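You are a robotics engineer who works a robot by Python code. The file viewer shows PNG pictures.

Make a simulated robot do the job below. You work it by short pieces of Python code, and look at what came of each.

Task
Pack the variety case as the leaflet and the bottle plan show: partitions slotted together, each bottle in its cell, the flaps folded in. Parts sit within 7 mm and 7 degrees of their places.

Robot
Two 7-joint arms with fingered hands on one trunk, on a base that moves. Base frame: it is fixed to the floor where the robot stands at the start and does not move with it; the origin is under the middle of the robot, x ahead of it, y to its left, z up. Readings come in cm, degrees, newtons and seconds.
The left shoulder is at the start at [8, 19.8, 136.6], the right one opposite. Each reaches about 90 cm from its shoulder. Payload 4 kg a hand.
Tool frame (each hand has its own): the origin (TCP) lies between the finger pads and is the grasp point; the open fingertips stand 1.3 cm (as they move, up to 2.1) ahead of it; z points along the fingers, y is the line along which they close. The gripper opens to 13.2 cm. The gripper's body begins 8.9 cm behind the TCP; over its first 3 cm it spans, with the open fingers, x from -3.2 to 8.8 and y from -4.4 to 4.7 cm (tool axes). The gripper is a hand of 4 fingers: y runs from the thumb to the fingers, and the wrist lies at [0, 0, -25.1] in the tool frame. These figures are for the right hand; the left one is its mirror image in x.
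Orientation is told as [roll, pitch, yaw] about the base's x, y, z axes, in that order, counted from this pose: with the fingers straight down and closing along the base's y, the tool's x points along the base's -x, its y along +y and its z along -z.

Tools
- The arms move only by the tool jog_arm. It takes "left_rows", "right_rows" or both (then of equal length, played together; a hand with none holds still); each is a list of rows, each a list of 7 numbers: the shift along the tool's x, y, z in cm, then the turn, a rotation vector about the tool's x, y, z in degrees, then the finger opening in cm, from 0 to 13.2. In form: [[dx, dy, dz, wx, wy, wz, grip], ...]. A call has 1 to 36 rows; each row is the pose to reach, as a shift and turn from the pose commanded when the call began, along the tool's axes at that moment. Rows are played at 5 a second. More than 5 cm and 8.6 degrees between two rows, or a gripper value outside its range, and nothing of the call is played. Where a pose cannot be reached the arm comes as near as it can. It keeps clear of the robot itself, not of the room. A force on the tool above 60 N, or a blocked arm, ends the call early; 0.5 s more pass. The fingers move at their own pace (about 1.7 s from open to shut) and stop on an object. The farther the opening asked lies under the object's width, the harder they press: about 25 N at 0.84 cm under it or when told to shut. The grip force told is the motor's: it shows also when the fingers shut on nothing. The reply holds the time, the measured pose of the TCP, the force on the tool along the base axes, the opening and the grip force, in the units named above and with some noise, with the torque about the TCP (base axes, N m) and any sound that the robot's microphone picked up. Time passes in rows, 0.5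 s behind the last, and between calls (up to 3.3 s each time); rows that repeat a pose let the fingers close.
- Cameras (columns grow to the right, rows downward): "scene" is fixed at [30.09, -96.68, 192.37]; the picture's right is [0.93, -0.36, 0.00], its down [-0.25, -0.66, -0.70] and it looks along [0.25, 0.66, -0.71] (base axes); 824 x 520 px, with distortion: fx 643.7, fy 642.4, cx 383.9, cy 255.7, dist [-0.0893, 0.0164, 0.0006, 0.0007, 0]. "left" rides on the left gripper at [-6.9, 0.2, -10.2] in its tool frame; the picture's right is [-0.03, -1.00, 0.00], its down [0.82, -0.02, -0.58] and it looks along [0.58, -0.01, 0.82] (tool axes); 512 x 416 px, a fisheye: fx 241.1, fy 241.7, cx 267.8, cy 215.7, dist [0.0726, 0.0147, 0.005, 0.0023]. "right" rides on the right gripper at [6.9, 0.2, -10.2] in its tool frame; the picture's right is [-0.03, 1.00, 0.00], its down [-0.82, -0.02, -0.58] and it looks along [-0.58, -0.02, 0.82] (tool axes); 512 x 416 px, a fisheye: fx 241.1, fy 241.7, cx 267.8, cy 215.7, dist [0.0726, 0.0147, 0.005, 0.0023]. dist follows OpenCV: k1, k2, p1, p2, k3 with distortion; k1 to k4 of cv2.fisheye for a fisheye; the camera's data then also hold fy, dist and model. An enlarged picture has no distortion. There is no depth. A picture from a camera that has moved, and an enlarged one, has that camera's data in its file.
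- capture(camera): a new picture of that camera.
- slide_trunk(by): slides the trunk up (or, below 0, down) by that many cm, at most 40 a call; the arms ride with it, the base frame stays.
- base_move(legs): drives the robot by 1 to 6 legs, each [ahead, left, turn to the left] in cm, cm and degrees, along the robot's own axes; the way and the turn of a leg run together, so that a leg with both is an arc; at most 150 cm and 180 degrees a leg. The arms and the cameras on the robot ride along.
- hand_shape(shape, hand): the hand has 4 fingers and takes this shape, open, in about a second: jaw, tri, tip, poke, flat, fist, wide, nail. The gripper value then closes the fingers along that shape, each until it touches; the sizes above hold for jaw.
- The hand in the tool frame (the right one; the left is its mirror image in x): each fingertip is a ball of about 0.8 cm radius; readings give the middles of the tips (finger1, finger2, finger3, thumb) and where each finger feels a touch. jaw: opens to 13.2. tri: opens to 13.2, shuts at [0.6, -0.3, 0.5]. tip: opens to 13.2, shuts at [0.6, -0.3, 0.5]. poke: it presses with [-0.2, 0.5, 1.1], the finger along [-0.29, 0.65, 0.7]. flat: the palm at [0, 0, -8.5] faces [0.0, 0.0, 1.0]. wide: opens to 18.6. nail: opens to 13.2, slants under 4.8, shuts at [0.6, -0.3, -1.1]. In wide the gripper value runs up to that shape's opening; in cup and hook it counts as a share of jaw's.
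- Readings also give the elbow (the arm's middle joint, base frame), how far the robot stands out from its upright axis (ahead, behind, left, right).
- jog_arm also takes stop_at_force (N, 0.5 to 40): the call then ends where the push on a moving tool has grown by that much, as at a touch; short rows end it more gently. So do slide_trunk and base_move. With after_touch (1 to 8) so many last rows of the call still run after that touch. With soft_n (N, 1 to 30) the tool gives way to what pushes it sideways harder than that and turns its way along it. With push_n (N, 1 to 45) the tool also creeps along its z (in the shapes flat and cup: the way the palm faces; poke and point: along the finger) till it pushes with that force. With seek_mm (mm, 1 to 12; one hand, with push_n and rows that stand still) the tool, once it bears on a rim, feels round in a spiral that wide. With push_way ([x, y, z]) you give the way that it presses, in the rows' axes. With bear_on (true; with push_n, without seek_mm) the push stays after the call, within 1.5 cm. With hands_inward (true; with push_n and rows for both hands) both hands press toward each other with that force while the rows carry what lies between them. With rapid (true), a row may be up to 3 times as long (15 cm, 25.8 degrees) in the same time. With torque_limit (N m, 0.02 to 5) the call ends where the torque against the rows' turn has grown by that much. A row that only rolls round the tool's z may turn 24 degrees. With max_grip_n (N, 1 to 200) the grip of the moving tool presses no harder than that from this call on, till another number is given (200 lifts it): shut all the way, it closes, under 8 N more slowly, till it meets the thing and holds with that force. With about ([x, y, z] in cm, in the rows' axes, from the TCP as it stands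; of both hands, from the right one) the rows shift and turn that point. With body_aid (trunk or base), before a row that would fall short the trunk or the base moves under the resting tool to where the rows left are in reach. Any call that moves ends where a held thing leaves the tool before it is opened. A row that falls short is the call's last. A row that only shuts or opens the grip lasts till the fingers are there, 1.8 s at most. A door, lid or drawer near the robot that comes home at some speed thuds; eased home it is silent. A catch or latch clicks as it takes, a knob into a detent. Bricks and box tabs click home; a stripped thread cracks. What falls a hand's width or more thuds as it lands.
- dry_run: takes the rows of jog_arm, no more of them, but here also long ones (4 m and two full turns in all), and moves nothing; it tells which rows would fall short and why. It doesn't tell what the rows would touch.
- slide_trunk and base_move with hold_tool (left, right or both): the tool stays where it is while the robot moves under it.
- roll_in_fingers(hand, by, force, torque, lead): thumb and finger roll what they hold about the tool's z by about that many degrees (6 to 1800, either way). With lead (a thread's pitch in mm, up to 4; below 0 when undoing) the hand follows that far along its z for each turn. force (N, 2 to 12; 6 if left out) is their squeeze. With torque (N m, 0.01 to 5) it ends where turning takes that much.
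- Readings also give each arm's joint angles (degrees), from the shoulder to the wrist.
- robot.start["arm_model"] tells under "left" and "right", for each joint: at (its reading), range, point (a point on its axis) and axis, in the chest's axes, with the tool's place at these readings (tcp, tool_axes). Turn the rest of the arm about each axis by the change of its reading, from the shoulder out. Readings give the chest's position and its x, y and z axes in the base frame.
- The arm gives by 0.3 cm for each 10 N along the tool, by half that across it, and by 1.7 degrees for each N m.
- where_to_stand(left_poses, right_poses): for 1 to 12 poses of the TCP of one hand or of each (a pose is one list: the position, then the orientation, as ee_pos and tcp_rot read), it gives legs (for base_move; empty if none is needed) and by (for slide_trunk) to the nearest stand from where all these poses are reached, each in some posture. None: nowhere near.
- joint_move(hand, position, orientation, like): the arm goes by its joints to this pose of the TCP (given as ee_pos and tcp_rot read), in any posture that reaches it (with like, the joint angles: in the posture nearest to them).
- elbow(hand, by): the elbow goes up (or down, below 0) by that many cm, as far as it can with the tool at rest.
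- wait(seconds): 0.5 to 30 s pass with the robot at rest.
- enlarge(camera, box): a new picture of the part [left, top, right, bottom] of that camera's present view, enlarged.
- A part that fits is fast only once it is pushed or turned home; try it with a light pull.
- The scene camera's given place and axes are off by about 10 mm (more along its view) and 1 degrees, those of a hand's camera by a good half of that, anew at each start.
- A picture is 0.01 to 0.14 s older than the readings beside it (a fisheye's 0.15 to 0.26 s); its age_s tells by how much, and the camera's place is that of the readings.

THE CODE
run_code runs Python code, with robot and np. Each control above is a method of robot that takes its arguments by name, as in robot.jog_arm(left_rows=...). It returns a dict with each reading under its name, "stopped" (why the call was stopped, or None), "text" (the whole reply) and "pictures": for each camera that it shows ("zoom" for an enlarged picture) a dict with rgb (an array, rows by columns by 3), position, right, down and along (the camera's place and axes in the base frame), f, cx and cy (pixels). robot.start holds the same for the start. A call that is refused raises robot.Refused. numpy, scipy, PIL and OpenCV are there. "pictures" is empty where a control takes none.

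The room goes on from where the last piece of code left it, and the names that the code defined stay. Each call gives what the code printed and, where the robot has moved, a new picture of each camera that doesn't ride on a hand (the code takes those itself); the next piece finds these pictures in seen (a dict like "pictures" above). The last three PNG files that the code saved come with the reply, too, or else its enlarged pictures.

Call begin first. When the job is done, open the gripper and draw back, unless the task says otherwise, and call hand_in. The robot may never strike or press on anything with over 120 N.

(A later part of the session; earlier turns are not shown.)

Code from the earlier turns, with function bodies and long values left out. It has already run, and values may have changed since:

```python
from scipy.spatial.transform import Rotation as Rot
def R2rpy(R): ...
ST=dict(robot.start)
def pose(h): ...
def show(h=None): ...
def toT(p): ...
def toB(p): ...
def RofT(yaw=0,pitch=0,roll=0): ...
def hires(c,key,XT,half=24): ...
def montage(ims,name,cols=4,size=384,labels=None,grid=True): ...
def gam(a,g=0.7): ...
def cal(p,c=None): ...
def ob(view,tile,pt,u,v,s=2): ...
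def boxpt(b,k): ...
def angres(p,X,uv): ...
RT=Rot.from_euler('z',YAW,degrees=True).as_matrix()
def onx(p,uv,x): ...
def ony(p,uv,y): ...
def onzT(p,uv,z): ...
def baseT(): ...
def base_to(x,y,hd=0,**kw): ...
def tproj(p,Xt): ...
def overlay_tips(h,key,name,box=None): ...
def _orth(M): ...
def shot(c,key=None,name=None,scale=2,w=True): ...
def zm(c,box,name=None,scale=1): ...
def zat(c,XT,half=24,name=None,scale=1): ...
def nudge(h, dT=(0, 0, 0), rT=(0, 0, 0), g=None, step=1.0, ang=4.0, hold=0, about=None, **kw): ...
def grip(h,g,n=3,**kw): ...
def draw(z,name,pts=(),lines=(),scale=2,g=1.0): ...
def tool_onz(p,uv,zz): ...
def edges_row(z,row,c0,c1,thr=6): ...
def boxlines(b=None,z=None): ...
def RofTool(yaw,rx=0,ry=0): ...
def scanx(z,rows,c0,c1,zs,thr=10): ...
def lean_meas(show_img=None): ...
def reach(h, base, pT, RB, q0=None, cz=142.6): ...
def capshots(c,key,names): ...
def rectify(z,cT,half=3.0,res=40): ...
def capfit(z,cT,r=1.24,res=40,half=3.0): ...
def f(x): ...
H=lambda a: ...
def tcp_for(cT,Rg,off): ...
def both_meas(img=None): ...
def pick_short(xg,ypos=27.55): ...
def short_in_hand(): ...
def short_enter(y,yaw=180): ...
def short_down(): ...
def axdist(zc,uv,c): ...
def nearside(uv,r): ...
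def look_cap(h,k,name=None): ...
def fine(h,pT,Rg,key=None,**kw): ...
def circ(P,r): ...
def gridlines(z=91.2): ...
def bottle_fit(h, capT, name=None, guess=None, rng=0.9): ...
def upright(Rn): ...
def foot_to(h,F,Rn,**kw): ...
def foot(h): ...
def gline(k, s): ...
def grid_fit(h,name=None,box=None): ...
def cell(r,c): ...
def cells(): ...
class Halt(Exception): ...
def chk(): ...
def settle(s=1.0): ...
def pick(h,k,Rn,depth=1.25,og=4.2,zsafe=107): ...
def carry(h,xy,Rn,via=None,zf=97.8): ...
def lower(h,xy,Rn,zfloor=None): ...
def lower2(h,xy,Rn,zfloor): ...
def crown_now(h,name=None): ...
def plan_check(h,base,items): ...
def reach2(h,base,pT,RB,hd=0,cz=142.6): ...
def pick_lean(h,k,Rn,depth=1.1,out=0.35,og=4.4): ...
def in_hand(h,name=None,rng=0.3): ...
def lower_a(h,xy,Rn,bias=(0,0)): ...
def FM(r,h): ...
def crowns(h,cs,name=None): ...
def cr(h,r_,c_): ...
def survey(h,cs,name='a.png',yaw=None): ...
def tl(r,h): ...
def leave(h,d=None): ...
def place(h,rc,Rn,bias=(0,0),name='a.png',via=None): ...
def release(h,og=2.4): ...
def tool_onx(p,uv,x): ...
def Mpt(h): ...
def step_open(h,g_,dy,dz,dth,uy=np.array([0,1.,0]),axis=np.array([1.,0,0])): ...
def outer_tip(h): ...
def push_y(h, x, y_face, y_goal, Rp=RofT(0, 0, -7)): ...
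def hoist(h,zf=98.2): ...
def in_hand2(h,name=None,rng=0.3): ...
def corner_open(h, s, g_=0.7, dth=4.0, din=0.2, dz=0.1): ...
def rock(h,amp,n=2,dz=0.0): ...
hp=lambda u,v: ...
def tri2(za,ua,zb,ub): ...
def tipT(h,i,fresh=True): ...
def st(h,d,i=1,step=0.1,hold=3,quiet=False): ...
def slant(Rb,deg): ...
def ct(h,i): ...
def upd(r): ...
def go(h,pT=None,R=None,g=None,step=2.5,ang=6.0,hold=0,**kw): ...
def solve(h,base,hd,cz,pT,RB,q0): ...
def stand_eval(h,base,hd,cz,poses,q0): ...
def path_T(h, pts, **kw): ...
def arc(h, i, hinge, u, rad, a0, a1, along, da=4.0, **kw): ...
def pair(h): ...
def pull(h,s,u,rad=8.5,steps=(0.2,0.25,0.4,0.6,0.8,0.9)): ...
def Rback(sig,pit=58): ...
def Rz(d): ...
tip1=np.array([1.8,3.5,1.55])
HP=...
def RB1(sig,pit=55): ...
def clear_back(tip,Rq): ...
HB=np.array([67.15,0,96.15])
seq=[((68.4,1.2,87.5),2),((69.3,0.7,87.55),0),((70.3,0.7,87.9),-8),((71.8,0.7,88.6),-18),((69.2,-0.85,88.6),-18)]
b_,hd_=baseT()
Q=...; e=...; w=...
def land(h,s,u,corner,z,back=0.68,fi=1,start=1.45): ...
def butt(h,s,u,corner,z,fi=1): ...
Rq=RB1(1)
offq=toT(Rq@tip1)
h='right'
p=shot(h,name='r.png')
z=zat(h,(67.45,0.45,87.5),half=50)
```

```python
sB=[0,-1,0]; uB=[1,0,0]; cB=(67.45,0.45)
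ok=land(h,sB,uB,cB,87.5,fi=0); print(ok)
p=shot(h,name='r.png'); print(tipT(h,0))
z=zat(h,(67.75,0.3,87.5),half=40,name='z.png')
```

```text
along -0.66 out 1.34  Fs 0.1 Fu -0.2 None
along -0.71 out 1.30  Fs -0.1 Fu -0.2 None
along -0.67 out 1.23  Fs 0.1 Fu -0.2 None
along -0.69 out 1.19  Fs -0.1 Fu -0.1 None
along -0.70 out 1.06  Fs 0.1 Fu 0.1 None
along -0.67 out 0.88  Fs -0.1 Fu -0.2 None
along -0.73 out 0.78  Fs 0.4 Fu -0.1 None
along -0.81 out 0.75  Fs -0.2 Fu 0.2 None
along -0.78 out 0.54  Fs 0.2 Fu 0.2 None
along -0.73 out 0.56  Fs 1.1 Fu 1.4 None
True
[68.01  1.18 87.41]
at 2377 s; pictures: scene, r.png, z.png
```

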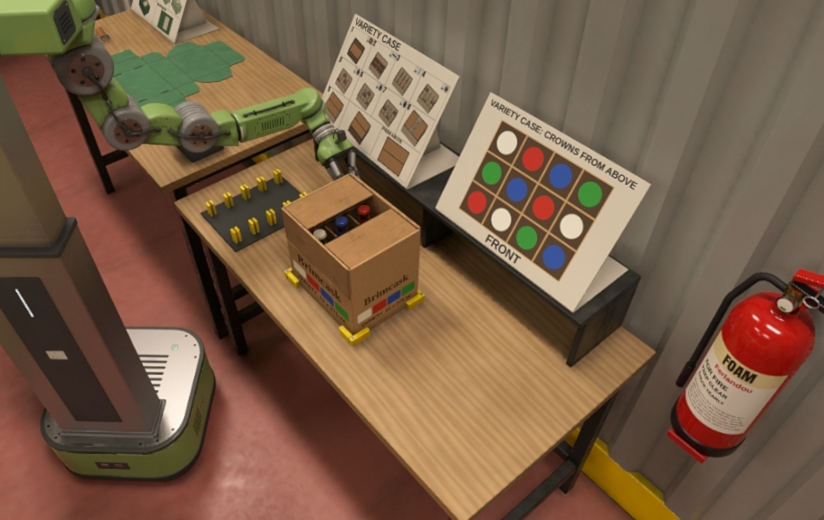

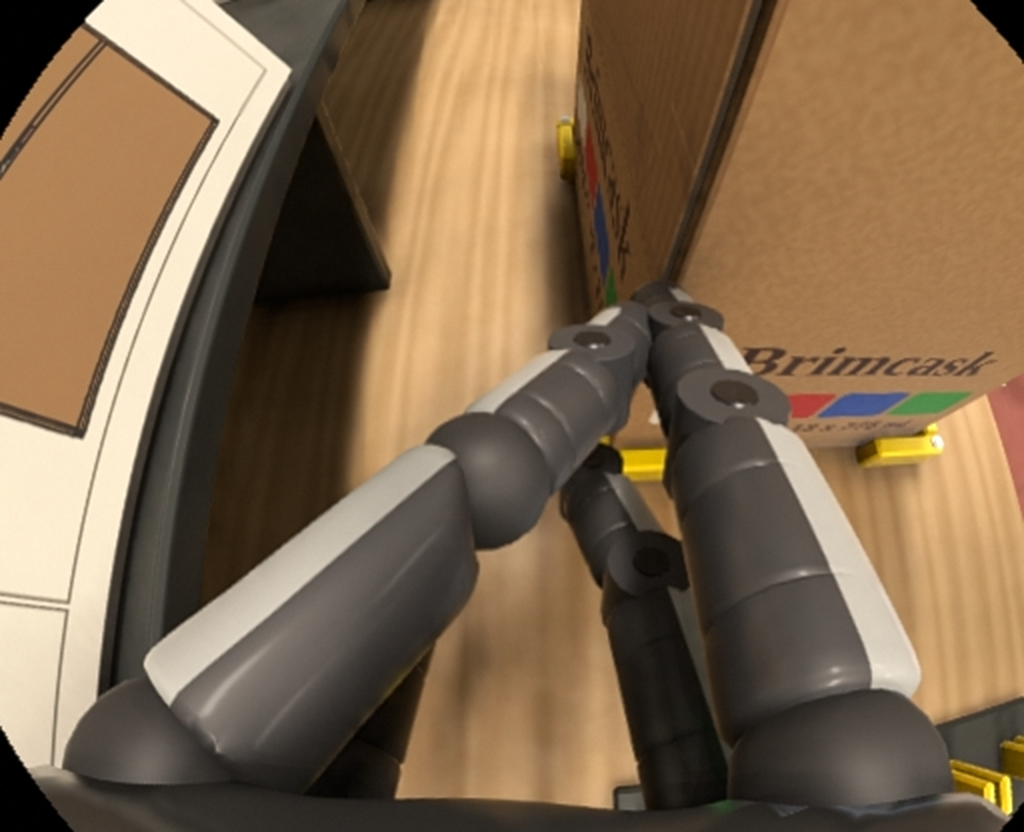

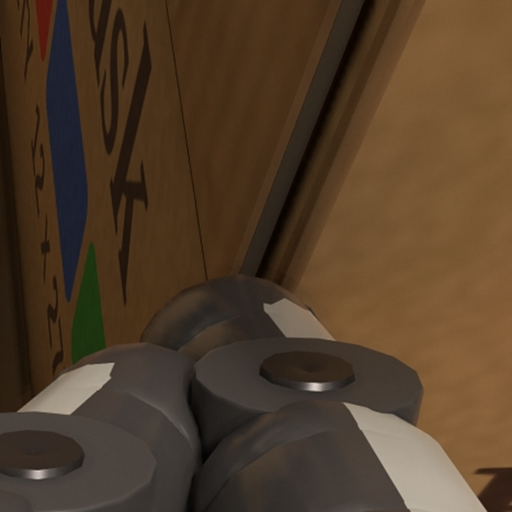

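```python
print(ST.get('right_touch'))
ok=butt(h,sB,uB,cB,87.5,fi=0); print(ok)
p=shot(h,name='r.png'); print(tipT(h,0), ST.get('right_touch'))
z=zat(h,(67.75,0.3,87.5),half=40,name='z.png')
```

```text
None
along -0.69 out 0.62  Fs 1.4 Fu 1.3 None
along -0.55 out 0.57  Fs 1.4 Fu 2.0 None
along -0.50 out 0.58  Fs 1.6 Fu 2.3 None
along -0.41 out 0.57  Fs 2.5 Fu 2.9 None
along -0.38 out 0.62  Fs 3.3 Fu 3.3 None
along -0.34 out 0.62  Fs 5.4 Fu 2.4 None
True
[68.07  0.79 87.38] None
at 2388 s; pictures: scene, r.png, z.png
```

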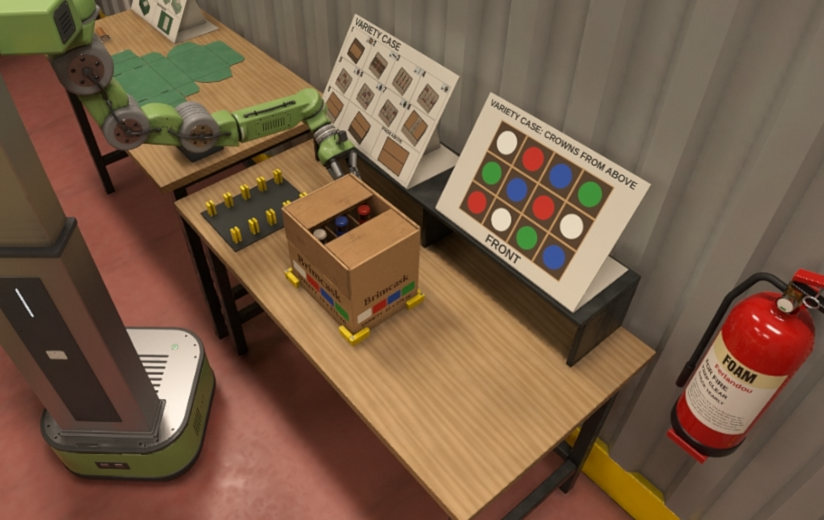

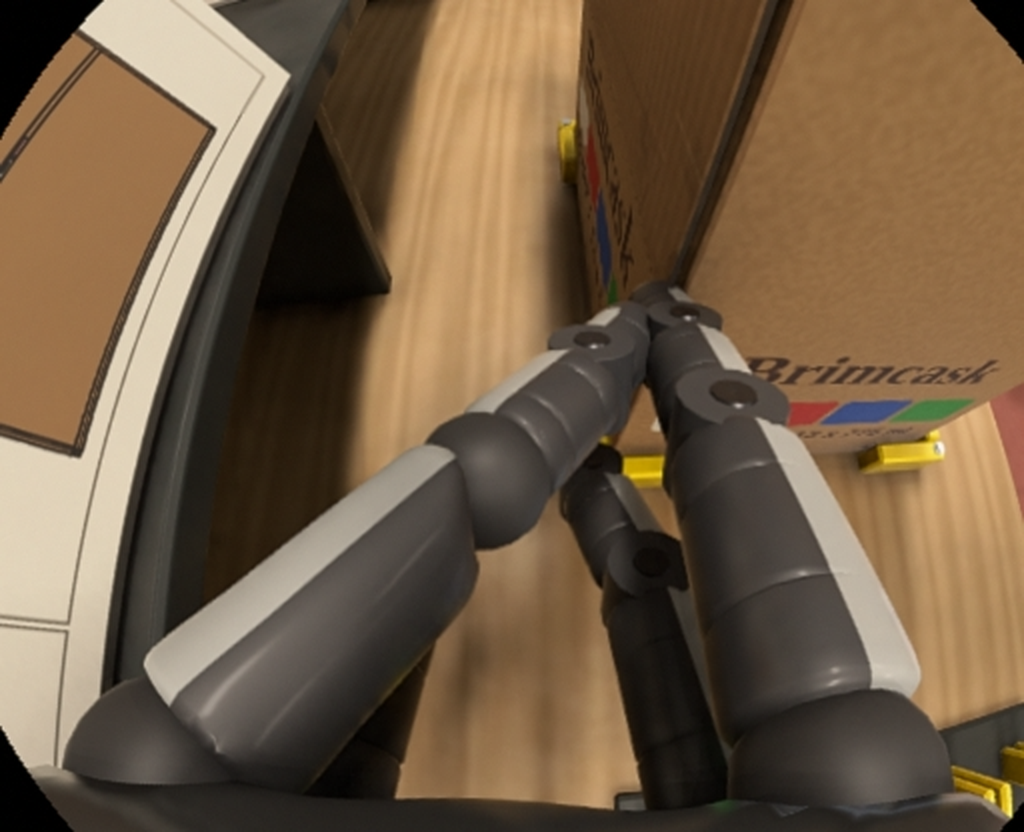

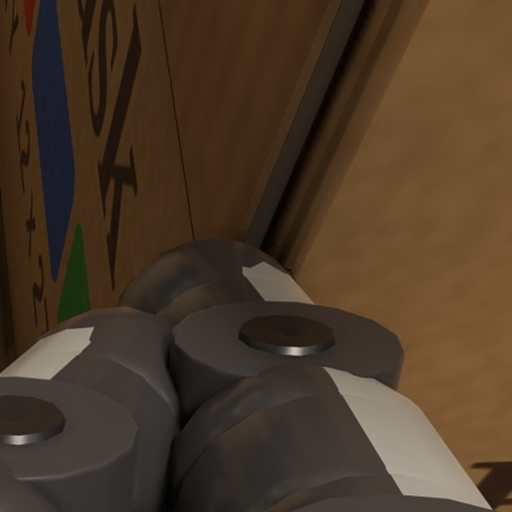

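```python
r=robot.wait(seconds=0.5); print(r['text'][:1500]); upd(r)
def pull0(h,s,u,steps,d=0,rad=8.5,fs_t=4.0):
    s=np.array(s,float);u=np.array(u,float); fs=fs_t
    for dy in steps:
        dz=(rad-np.sqrt(rad**2-(d+dy)**2))-(rad-np.sqrt(rad**2-d**2)); d+=dy
        F_,X_,tc=st(h,(0.02 if fs<fs_t+1.5 else -0.01)*s+dy*u+[0,0,dz],i=0,step=0.15); fs=-F_@s
        if fs<1.0: return False,d
    return True,d
ok,dB=pull0(h,sB,uB,(0.2,0.25,0.4)); print(ok,dB)
p=shot(h,name='r.png'); print(tipT(h,0))
z=zat(h,(68.4,0.3,87.5),half=40,name='z.png')
```

```text
clock: 2388.4
left_ee_pos: [-37.1, 96.93, 104.03]
left_tcp_rot: [-0.1, 15.0, -56.3]
left_ft_force: [-0.3, 0.1, 0.8]
left_mean force: [0.11, 0.21, 0.35]
left_moment: [0.0, -0.02, -0.01]
left_width: 13.2
left_gripper_force: 0.0
left_shape: nail
left_fingertips: [[-1.75, 7.41, 0.61], [1.81, 7.44, 0.56], [1.76, -7.38, 0.66], [-1.74, -7.39, 0.56]]
left_joint angles: [32.2, 1.0, 70.2, 59.0, 105.9, 157.1, 41.0]
left_elbow: [-28.64, 66.22, 111.44]
right_ee_pos: [66.73, 26.41, 86.81]
right_tcp_rot: [1.1, 55.1, 109.0]
right_ft_force: [0.1, 5.6, -0.7]
right_mean force: [0.91, 6.24, -1.39]
right_moment: [0.0, -0.01, -0.16]
right_width: 0.0
right_gripper_force: 0.1
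right_shape: flat
right_fingertips: [[1.83, 3.52, 1.61], [-1.76, 0.92, 1.48], [-1.78, -0.92, 1.37], [1.82, 2.51, 0.12]]
right_joint angles: [56.8, 14.0, 38.0, 35.1, 93.6, 101.1, -32.6]
right_elbow: [30.69, 39.39, 106.85]
trunk travel left (down, up): [-71.3, 12.7]
robot x, y, heading: [-9.52, 34.47, 69.2]
stands out: [56.9, 27.5, 55.0, 76.2]
chest position: [-9.45, 34.96, 130.32]
chest axes: [[0.3555, 0.9347, -0.0028], [-0.9347, 0.3555, 0.0005], [0.0015, 0.0025, 1.0]]
tip [68.08  0.85 87.56] F [ 0.9  5.5 -1.1] contact None []
tip [68.26  0.86 87.52] F [-0.3  5.2 -0.5] contact None []
tip [68.61  0.75 87.49] F [-0.2  4.9 -0.1] contact None []
True 0.8500000000000001
[68.61  0.74 87.49]
at 2394 s; pictures: scene, r.png, z.png
```

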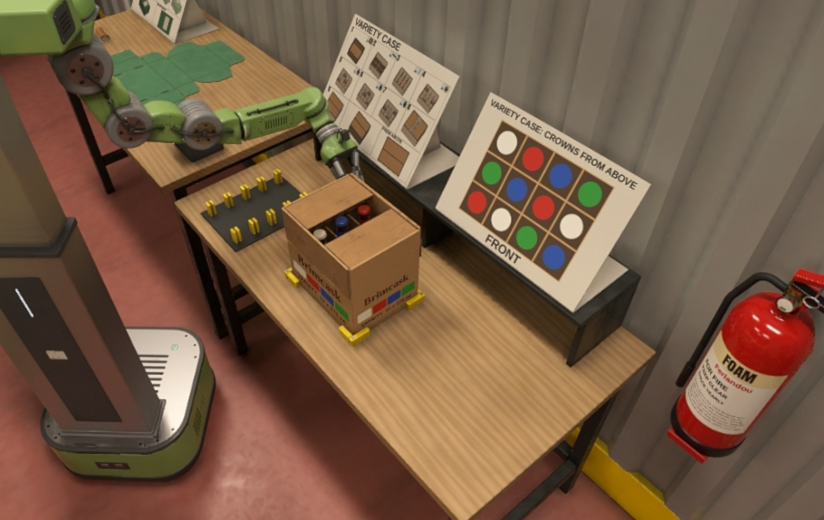

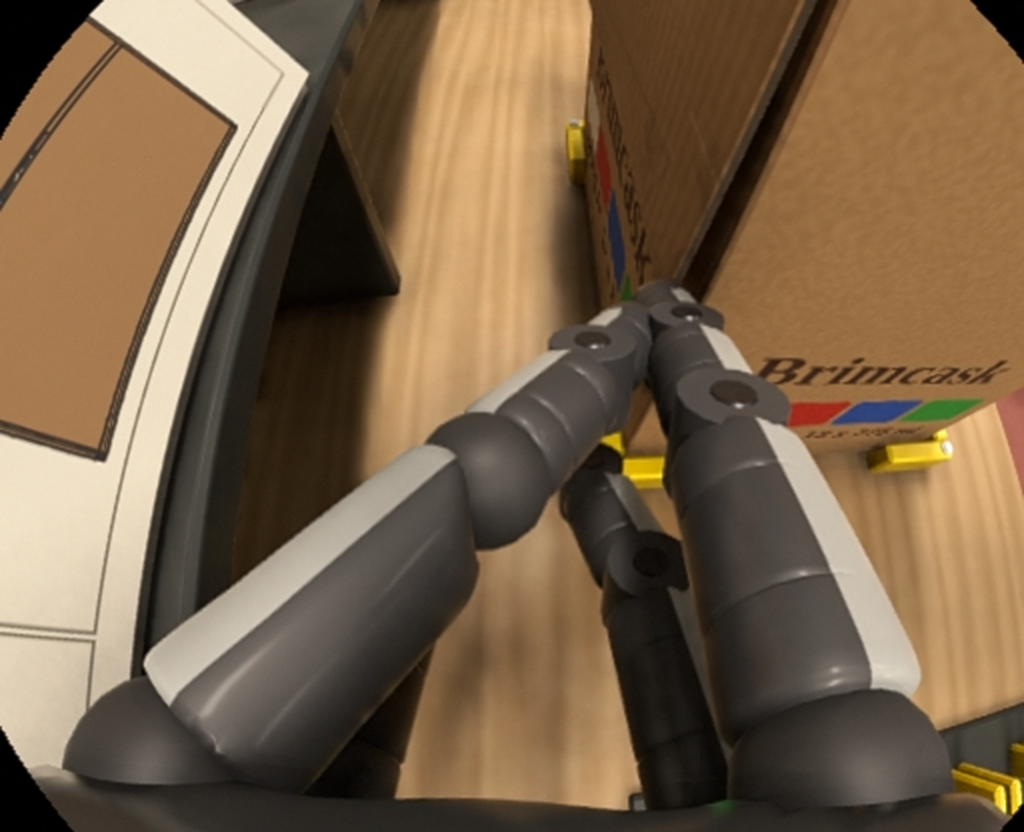

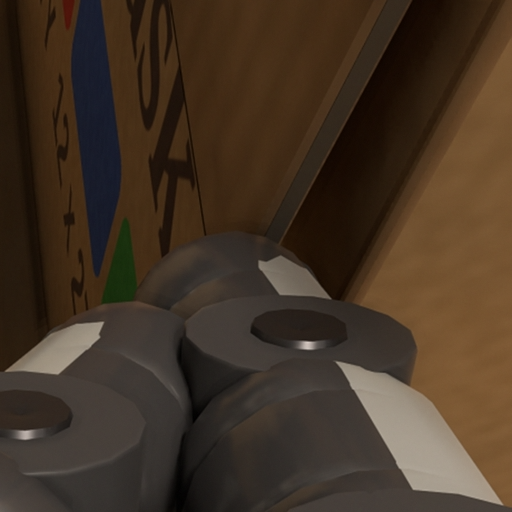

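```python
X_=tipT(h,0)
plan=[(69.1,-2),(69.6,-5),(70.2,-8),(70.8,-11.5),(71.4,-15),(72.0,-18)]
for x,sg in plan:
    zz=96.15-np.sqrt(8.65**2-(x-68.05)**2)
    print(x,sg,round(zz,2),clear_back((x,0.75,zz),RB1(sg)))
print(clear_back(X_,pose(h)[1]), R2rpy(RT.T@RB1(1)), R2rpy(RT.T@RB1(-18)))
print(HP)
```

```text
69.1 -2 87.56 (1.5, (-3.5, -4.7, -8.9))
69.6 -5 87.64 (1.6, (-1.8, -2.6, -3.95))
70.2 -8 87.77 (1.6, (-1.8, -2.6, -3.95))
70.8 -11.5 87.95 (1.5, (-1.8, -2.6, -3.95))
71.4 -15 88.18 (1.5, (-1.8, -2.6, -3.95))
72.0 -18 88.45 (1.1, (-1.8, -1.8, -0.74))
(1.3, (-3.5, -4.7, -8.9)) [ 1. 55. 90.] [-18.  55.  90.]
[((1.8, 3.53, 1.56), 0.8), ((1.8, 3.45, -0.54), 0.95), ((1.8, 3.38, -4.1), 1.05), ((-1.8, 0.92, 1.48), 0.8), ((-1.8, 1.8, -0.74), 0.95), ((-1.8, 2.6, -3.95), 1.05), ((-1.8, -0.92, 1.4), 0.85), ((-1.8, -1.8, -0.74), 0.95), ((-1.8, -2.6, -3.95), 1.05), ((-1.8, -3.4, -8), 1.3), ((1.8, -3.4, -8), 1.3), ((1.8, 2.5, 0), 0.8), ((-3.5, -4.7, -8.9), 0), ((-3.5, -4.7, -13.8), 0), ((-3.5, 4.7, -8.9), 0), ((-3.5, 4.7, -13.8), 0), ((3.5, -4.7, -8.9), 0), ((3.5, -4.7, -13.8), 0), ((3.5, 4.7, -8.9), 0), ((3.5, 4.7, -13.8), 0), ((8.8, -1, -10.5), 1.5), ((8.8, 1, -10.5), 1.5), ((0, 0, -18), 5), ((0, 0, -25), 7)]
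at 2395 s; pictures: scene
```

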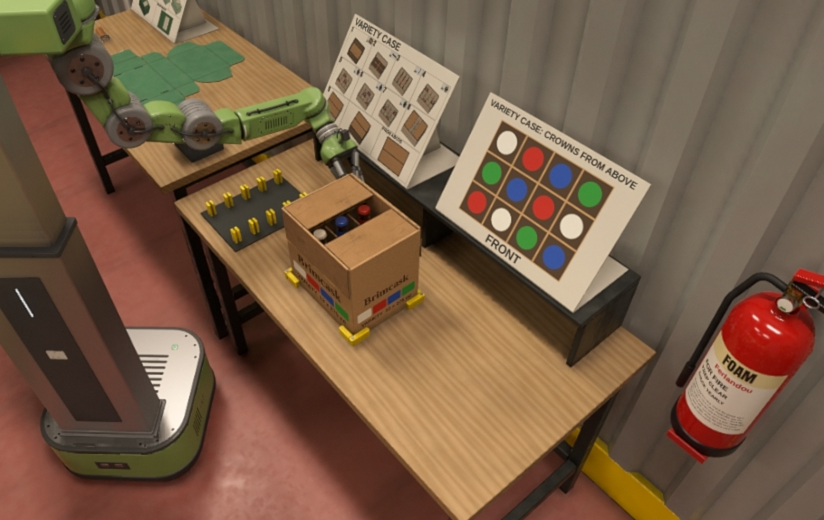

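```python
sig=1; fs=4.9
for x,sg in plan:
    X_=tipT(h,0); zz=96.15-np.sqrt(8.65**2-(x-68.05)**2)
    rv=np.degrees(toT(Rot.from_matrix(RB1(sg)@RB1(sig).T).as_rotvec())); sig=sg
    dy=-0.05 if fs<3 else (-0.015 if fs<5 else 0.04 if fs>6.5 else 0)
    r=nudge(h,[x-X_[0],dy,zz-X_[2]],rv,about=X_,step=0.2,ang=1.0,hold=3,stop_at_force=5)
    F_=FM(r,h)[0]; fs=F_[1]; print(tipT(h,0).round(2),F_.round(1),r['stopped'])
    if r['stopped'] or fs<0.8: break
p=shot(h,name='r.png'); show(h)
```

```text
[69.17  0.73 87.65] [0.1 4.1 0.2] None
[69.63  0.75 87.64] [-0.6  4.4  1. ] None
[70.15  0.78 87.78] [-0.5  4.1  0.6] None
[70.91  0.72 88.04] [-0.6  4.5  0.9] None
[71.2   0.79 88.28] [-0.8  5.9  1.8] None
[72.19  0.62 88.26] [-0.3  4.5  0.8] None
right T [75.19  3.74 88.19] rpyT [-17.5  55.2  90.2] F [-0.7  3.3 -0.3] M [-0.01  0.01 -0.09] w 0.0 gf 0.1 q [57.8, 1.2, 42.4, 49.5, 104.8, 80.3, -30.5] stop None
at 2412 s; pictures: scene, r.png
```

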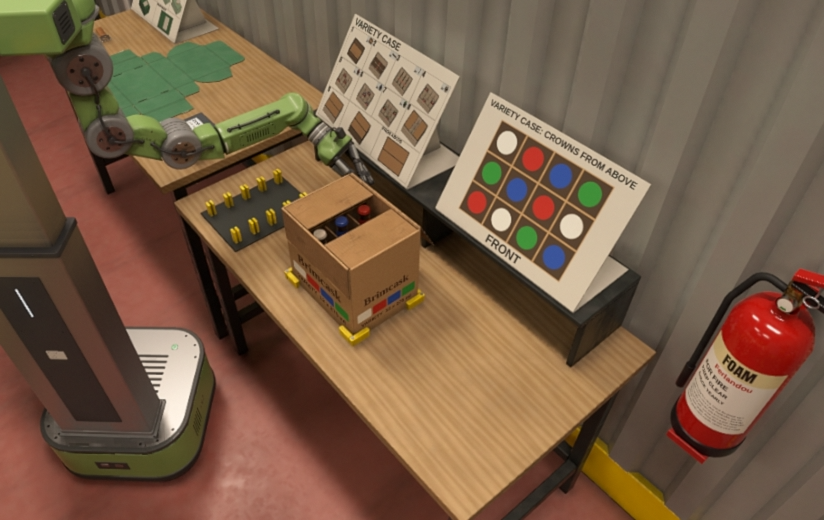

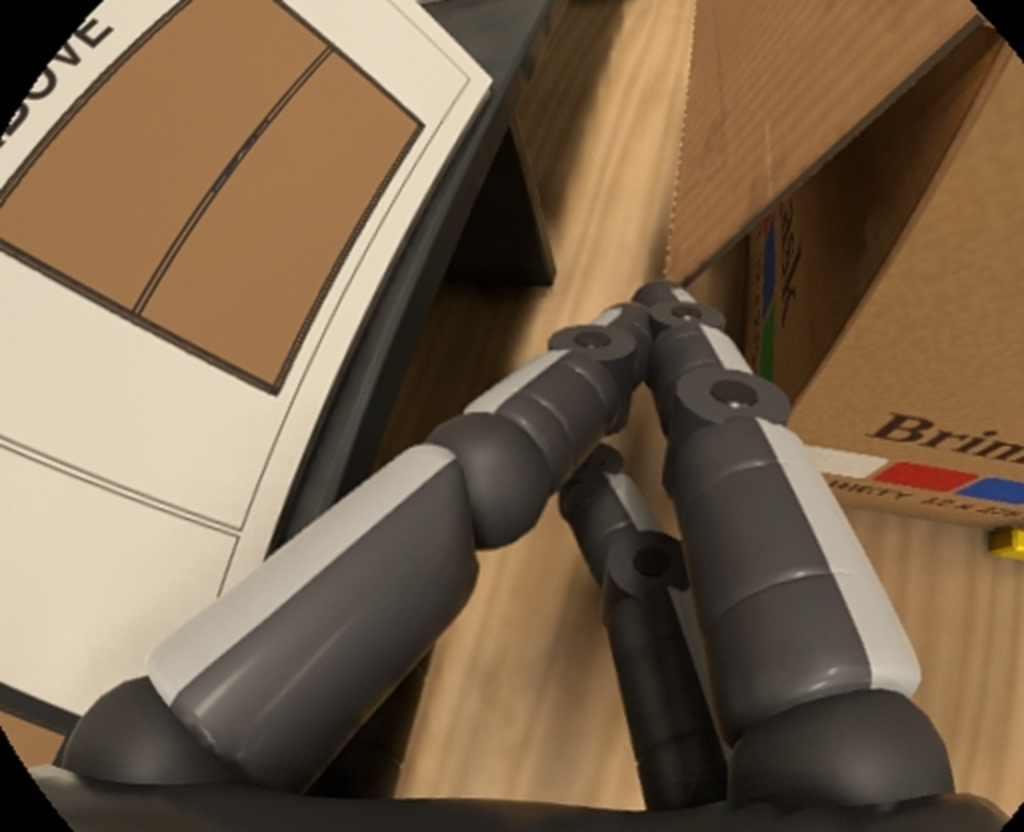

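```python
st(h,[0,0.9,0],i=0,step=0.2)
X_=tipT(h,0)
nudge(h,np.array([69.5,1.6,88.6])-X_,step=0.5,stop_at_force=3); chk()
p=shot(h,name='r.png'); print(tipT(h,0))
def flapB(phi,y=-0.1,L=9.65,hx=67.6,hz=96.15):
    a=np.radians(phi); return np.array([hx+L*np.sin(a),y,hz-L*np.cos(a)])
draw(p,'z.png',pts=[flapB(a) for a in (20,25,30,35)],lines=[((67.6,-0.1,96.15),flapB(28)),(flapB(28),flapB(28,-24.85)),((67.45,0.45,80),(67.45,0.45,96.1))],scale=2)
```

```text
tip [72.14  1.31 88.35] F [ 0.2 -0.1 -0. ] contact None []
[69.62  1.81 88.54]
at 2417 s; pictures: scene, r.png, z.png
```

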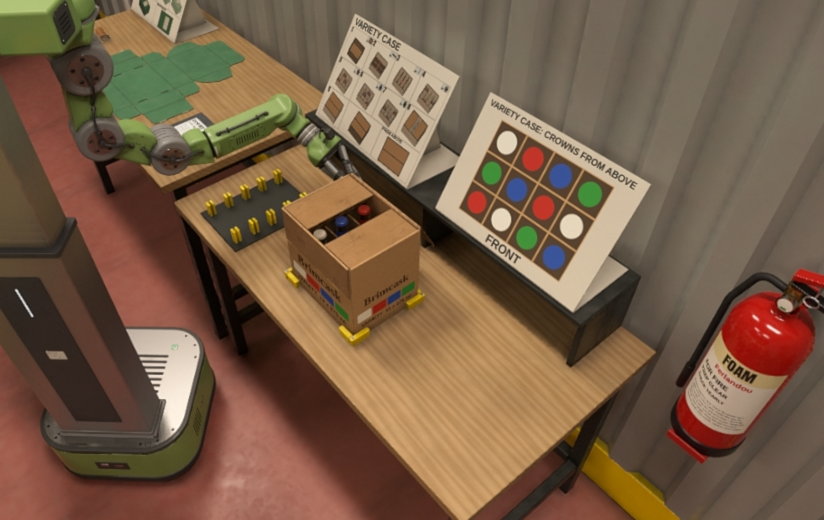

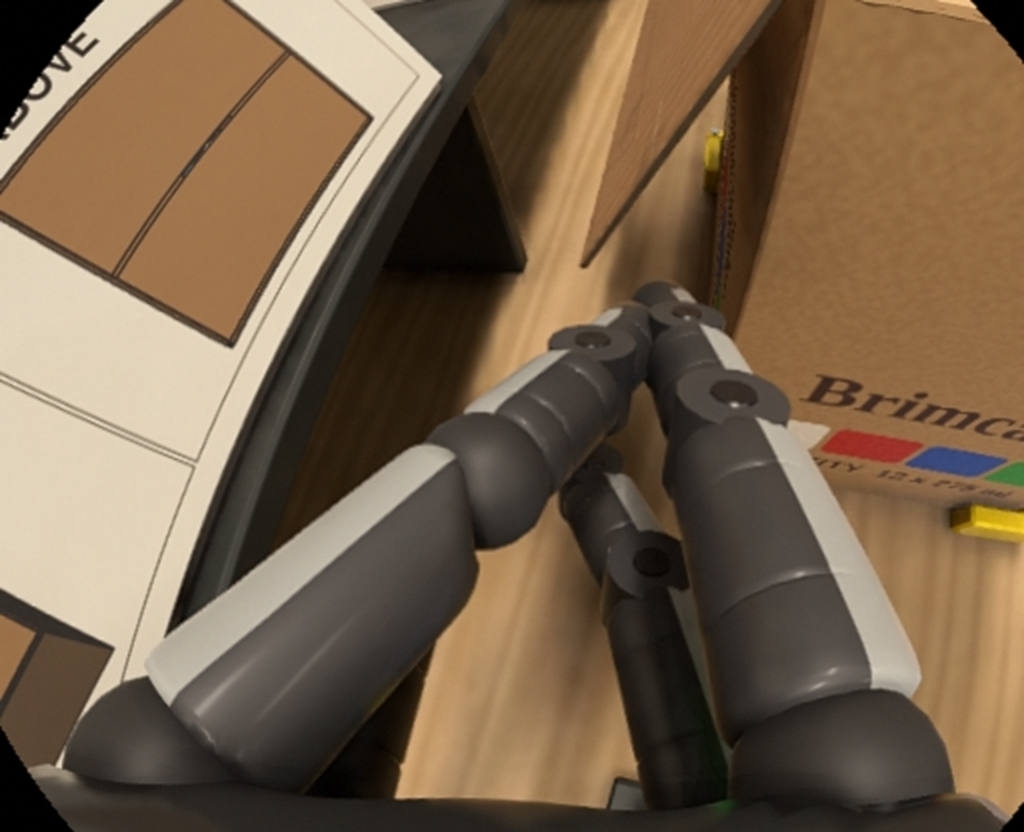

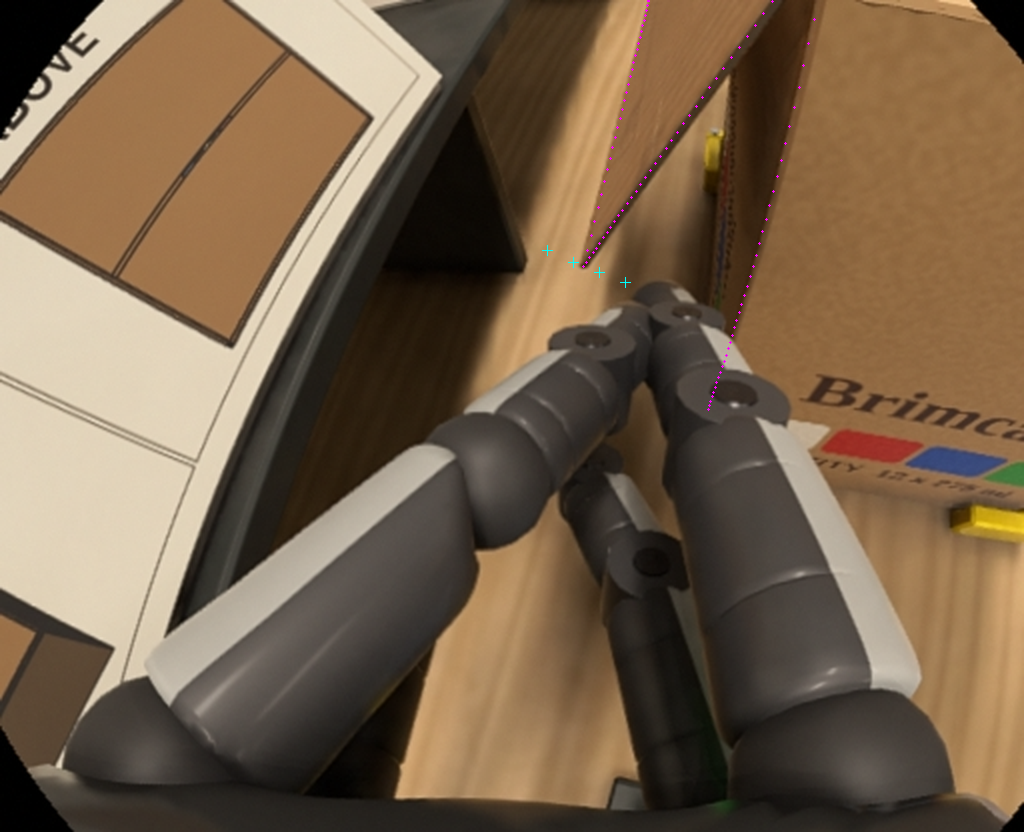

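```python
X_=tipT(h,0)
nudge(h,np.array([69.45,1.2,88.7])-X_,step=0.3,stop_at_force=3); chk()
X_=tipT(h,0)
r=nudge(h,np.array([69.45,-0.95,88.7])-X_,step=0.25,hold=2,stop_at_force=2.5); chk()
print(tipT(h,0),FM(r,h))
p=shot(h,name='r.png')
HB=np.array([67.55,0,96.15])
def radB(a): return np.interp(a,[14,30,50,70,90,135,180,263],[7.7,7.2,6.4,6.2,6.2,6.5,7,7])
def ptB(a,y=-0.95): 
    r_=radB(a); a=np.radians(a); return np.array([HB[0]+r_*np.sin(a),y,HB[2]-r_*np.cos(a)])
Rq=pose(h)[1]
for a in range(15,181,10): print(a,ptB(a).round(1),clear_back(ptB(a),Rq))
```

```text
[69.46 -0.94 88.73] (array([ 0.32, -0.  ,  0.04]), array([0.02, 0.  , 0.  ]), None)
15 [69.5 -1.  88.7] (3.6, (-1.8, -1.8, -0.74))
25 [70.7 -1.  89.5] (2.2, (-1.8, -1.8, -0.74))
35 [71.6 -1.  90.4] (1.5, (-1.8, -0.92, 1.4))
45 [72.2 -1.  91.5] (1.2, (-1.8, -0.92, 1.4))
55 [72.8 -1.  92.5] (1.1, (-1.8, -0.92, 1.4))
65 [73.2 -1.  93.5] (1.6, (-1.8, -0.92, 1.4))
75 [73.5 -1.  94.5] (1.8, (-1.8, -0.92, 1.4))
85 [73.7 -1.  95.6] (2.2, (-1.8, -0.92, 1.4))
95 [73.8 -1.  96.7] (2.7, (-1.8, -0.92, 1.4))
105 [73.6 -1.  97.8] (3.3, (-1.8, -0.92, 1.4))
115 [73.3 -1.  98.8] (4.1, (-1.8, -0.92, 1.4))
125 [72.8 -1.  99.8] (5.1, (-1.8, -0.92, 1.4))
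135 [ 72.1  -1.  100.7] (6.1, (-1.8, -0.92, 1.4))
145 [ 71.3  -1.  101.6] (7.2, (-1.8, -0.92, 1.4))
155 [ 70.4  -1.  102.2] (8.4, (-1.8, -0.92, 1.4))
165 [ 69.3  -1.  102.8] (9.5, (-1.8, -0.92, 1.4))
175 [ 68.2  -1.  103.1] (10.7, (-1.8, -0.92, 1.4))
at 2422 s; pictures: scene, r.png
```

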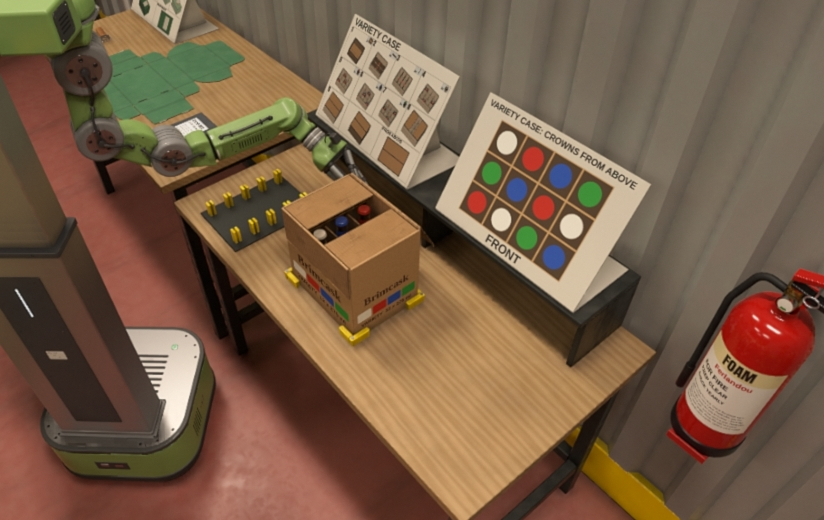

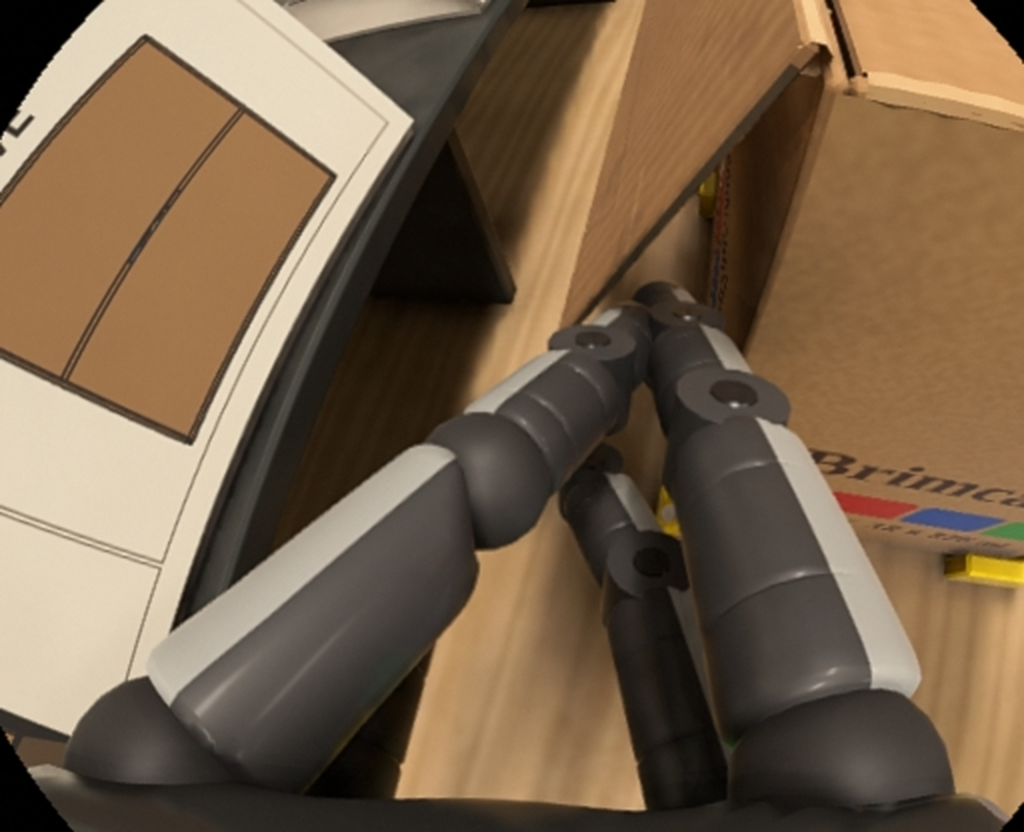

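```python
def sweepB(a0,a1,da=3.5,y=-0.95,f=3.5):
    X0=tipT(h,0); n=int(np.ceil(abs(a1-a0)/da)); pts=[ptB(a,y)-X0 for a in np.linspace(a0,a1,n+1)[1:]]
    assert np.linalg.norm(pts[0])<2.0,pts[0]
    r=path_T(h,pts+[pts[-1]]*2,stop_at_force=f); print('to',a1,'tip',tipT(h,0).round(2),*FM(r,h)); return r
r=sweepB(14,40,da=2.5); chk()
p=shot(h,name='r1.png')
r=sweepB(40,85); chk()
p=shot(h,name='r2.png')
```

```text
to 40 tip [71.75 -1.02 90.88] [-0.3   0.14 -0.55] [0.03 0.02 0.  ] None
to 85 tip [73.87 -0.99 95.63] [-0.46  0.54 -0.07] [ 0.02 -0.01 -0.04] None
at 2431 s; pictures: scene, r1.png, r2.png
```

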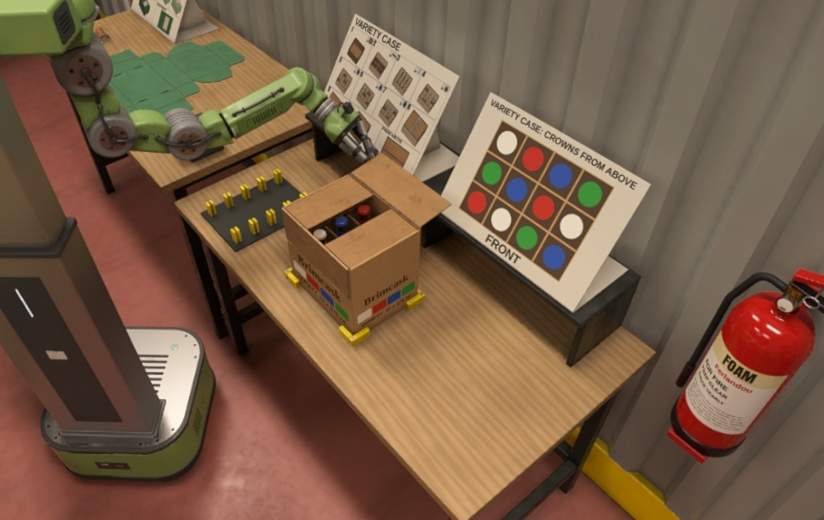

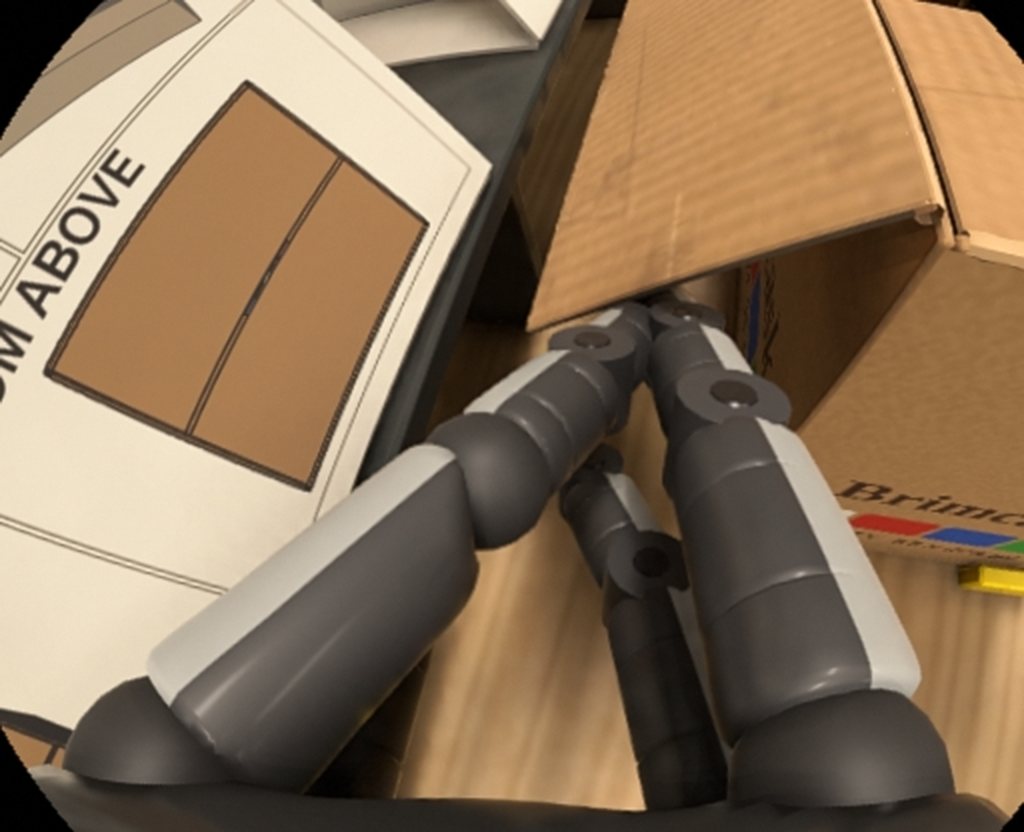

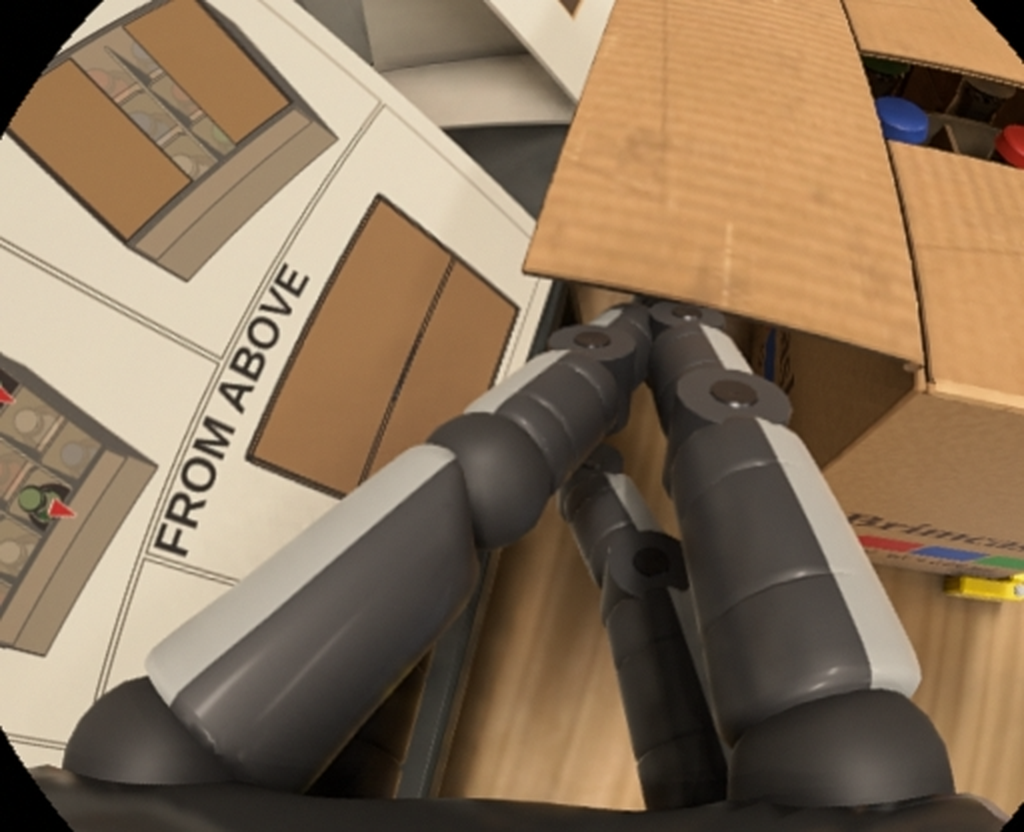

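```python
r=sweepB(85,168); chk()
p=shot(h,name='r2.png'); show(h)
for sg in (-18,0,10,18):
    Rq=RB1(sg); print(sg,[toT(Rq@(np.array(pt)-tip1)).round(1) for pt,rr in HP[:12]])
```

```text
to 168 tip [ 68.94  -0.91 103.04] [ 0.26  0.22 -0.02] [-0.02 -0.02  0.03] None
right T [ 71.84   2.16 102.86] rpyT [-17.6  55.3  90.4] F [ 0.6  0.8 -0.6] M [ 0.02 -0.01 -0.02] w 0.0 gf 0.0 q [60.5, -8.8, 62.6, 61.6, 104.6, 96.4, -56.3] stop None
-18 [array([-0., -0., -0.]), array([-0.6,  1.6,  1.1]), array([-1.6,  4.4,  3.1]), array([ 2.4,  2.8, -2.5]), array([ 0.9,  4.3, -1.4]), array([-0.8,  6.6,  0.2]), array([ 4.2,  3.3, -2.1]), array([ 4.3,  5.2, -0.8]), array([4.1, 7.9, 1.1]), array([ 3.6, 11.3,  3.5]), array([3.6, 9.2, 6.4]), array([0.5, 1.5, 1. ])]
0 [array([-0., -0., -0.]), array([0. , 1.7, 1.2]), array([0.1, 4.6, 3.2]), array([ 2.6,  2.1, -2.9]), array([ 1.7,  3.9, -1.6]), array([0.9, 6.6, 0.2]), array([ 4.4,  2.2, -2.9]), array([ 5.3,  3.9, -1.6]), array([6.1, 6.6, 0.2]), array([6.9, 9.9, 2.5]), array([6.9, 7.8, 5.5]), array([1. , 1.3, 0.9])]
10 [array([-0., -0., -0.]), array([0.4, 1.7, 1.2]), array([1.1, 4.5, 3.2]), array([ 2.6,  1.8, -3.2]), array([ 2.1,  3.7, -1.8]), array([1.8, 6.4, 0.1]), array([ 4.4,  1.6, -3.3]), array([ 5.6,  3.2, -2.2]), array([ 7. ,  5.6, -0.4]), array([8.5, 8.8, 1.8]), array([8.5, 6.7, 4.7]), array([1.3, 1.1, 0.8])]
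18 [array([-0., -0., -0.]), array([0.7, 1.6, 1.1]), array([1.9, 4.4, 3.1]), array([ 2.5,  1.5, -3.4]), array([ 2.3,  3.4, -2. ]), array([ 2.6,  6.1, -0.1]), array([ 4.3,  1.1, -3.7]), array([ 5.7,  2.5, -2.6]), array([ 7.5,  4.8, -1. ]), array([9.5, 7.8, 1. ]), array([9.5, 5.7, 4. ]), array([1.4, 1. , 0.7])]
at 2438 s; pictures: scene, r2.png
```

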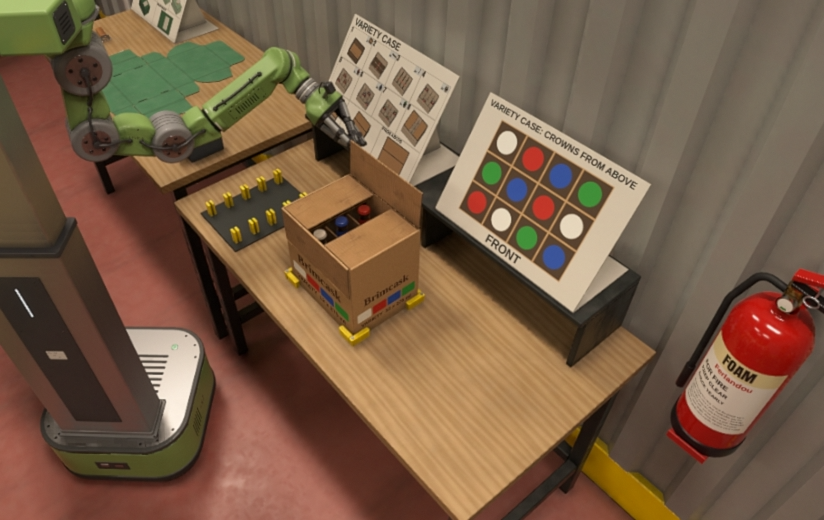

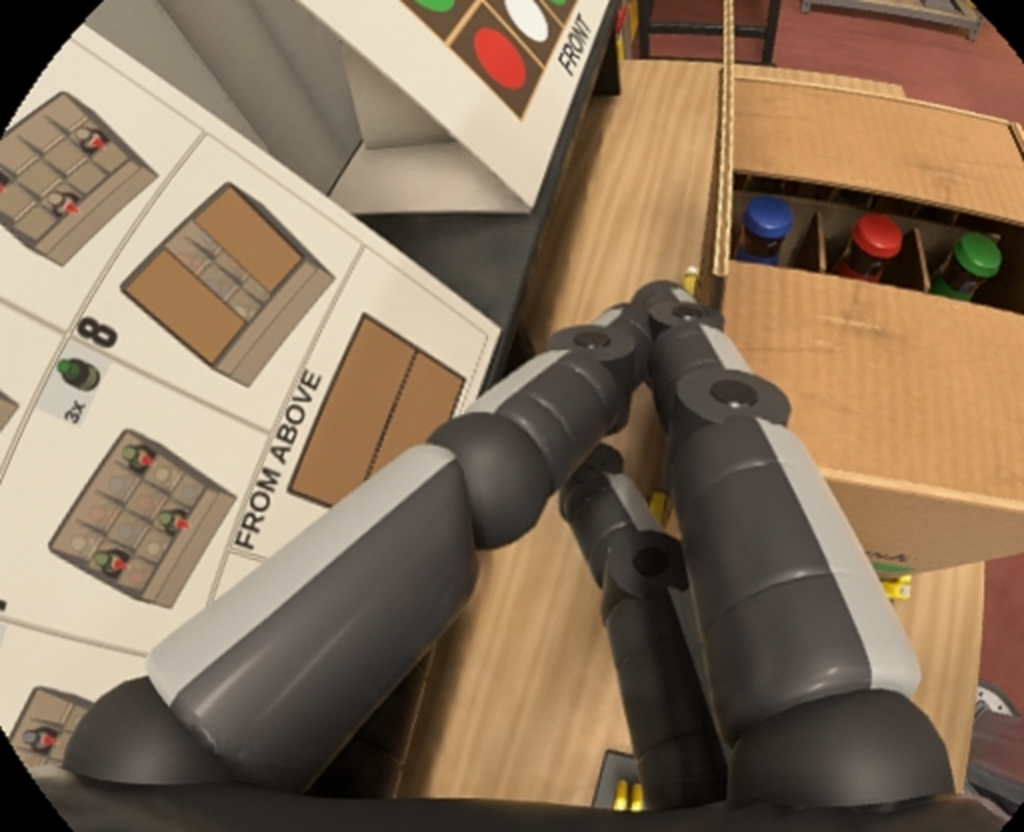

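```python
r=sweepB(168,215,y=-1.0); chk()
p=shot(h,name='r1.png')
r=sweepB(215,252,da=3,y=-1.0,f=3); chk()
p=shot(h,name='r2.png'); show(h)
```

```text
to 215 tip [ 63.48  -0.91 101.8 ] [0.11 0.61 0.19] [-0.05  0.04 -0.02] None
to 252 tip [60.88 -1.04 98.23] [-0.38  0.03  0.45] [-0.02  0.01 -0.01] None
right T [63.81  2.04 98.07] rpyT [-17.6  55.3  90.4] F [ 0.3 -0.4 -0.5] M [0.01 0.01 0.01] w 0.0 gf 0.0 q [63.1, -27.7, 62.7, 77.1, 107.7, 91.1, -53.3] stop None
at 2448 s; pictures: scene, r1.png, r2.png
```

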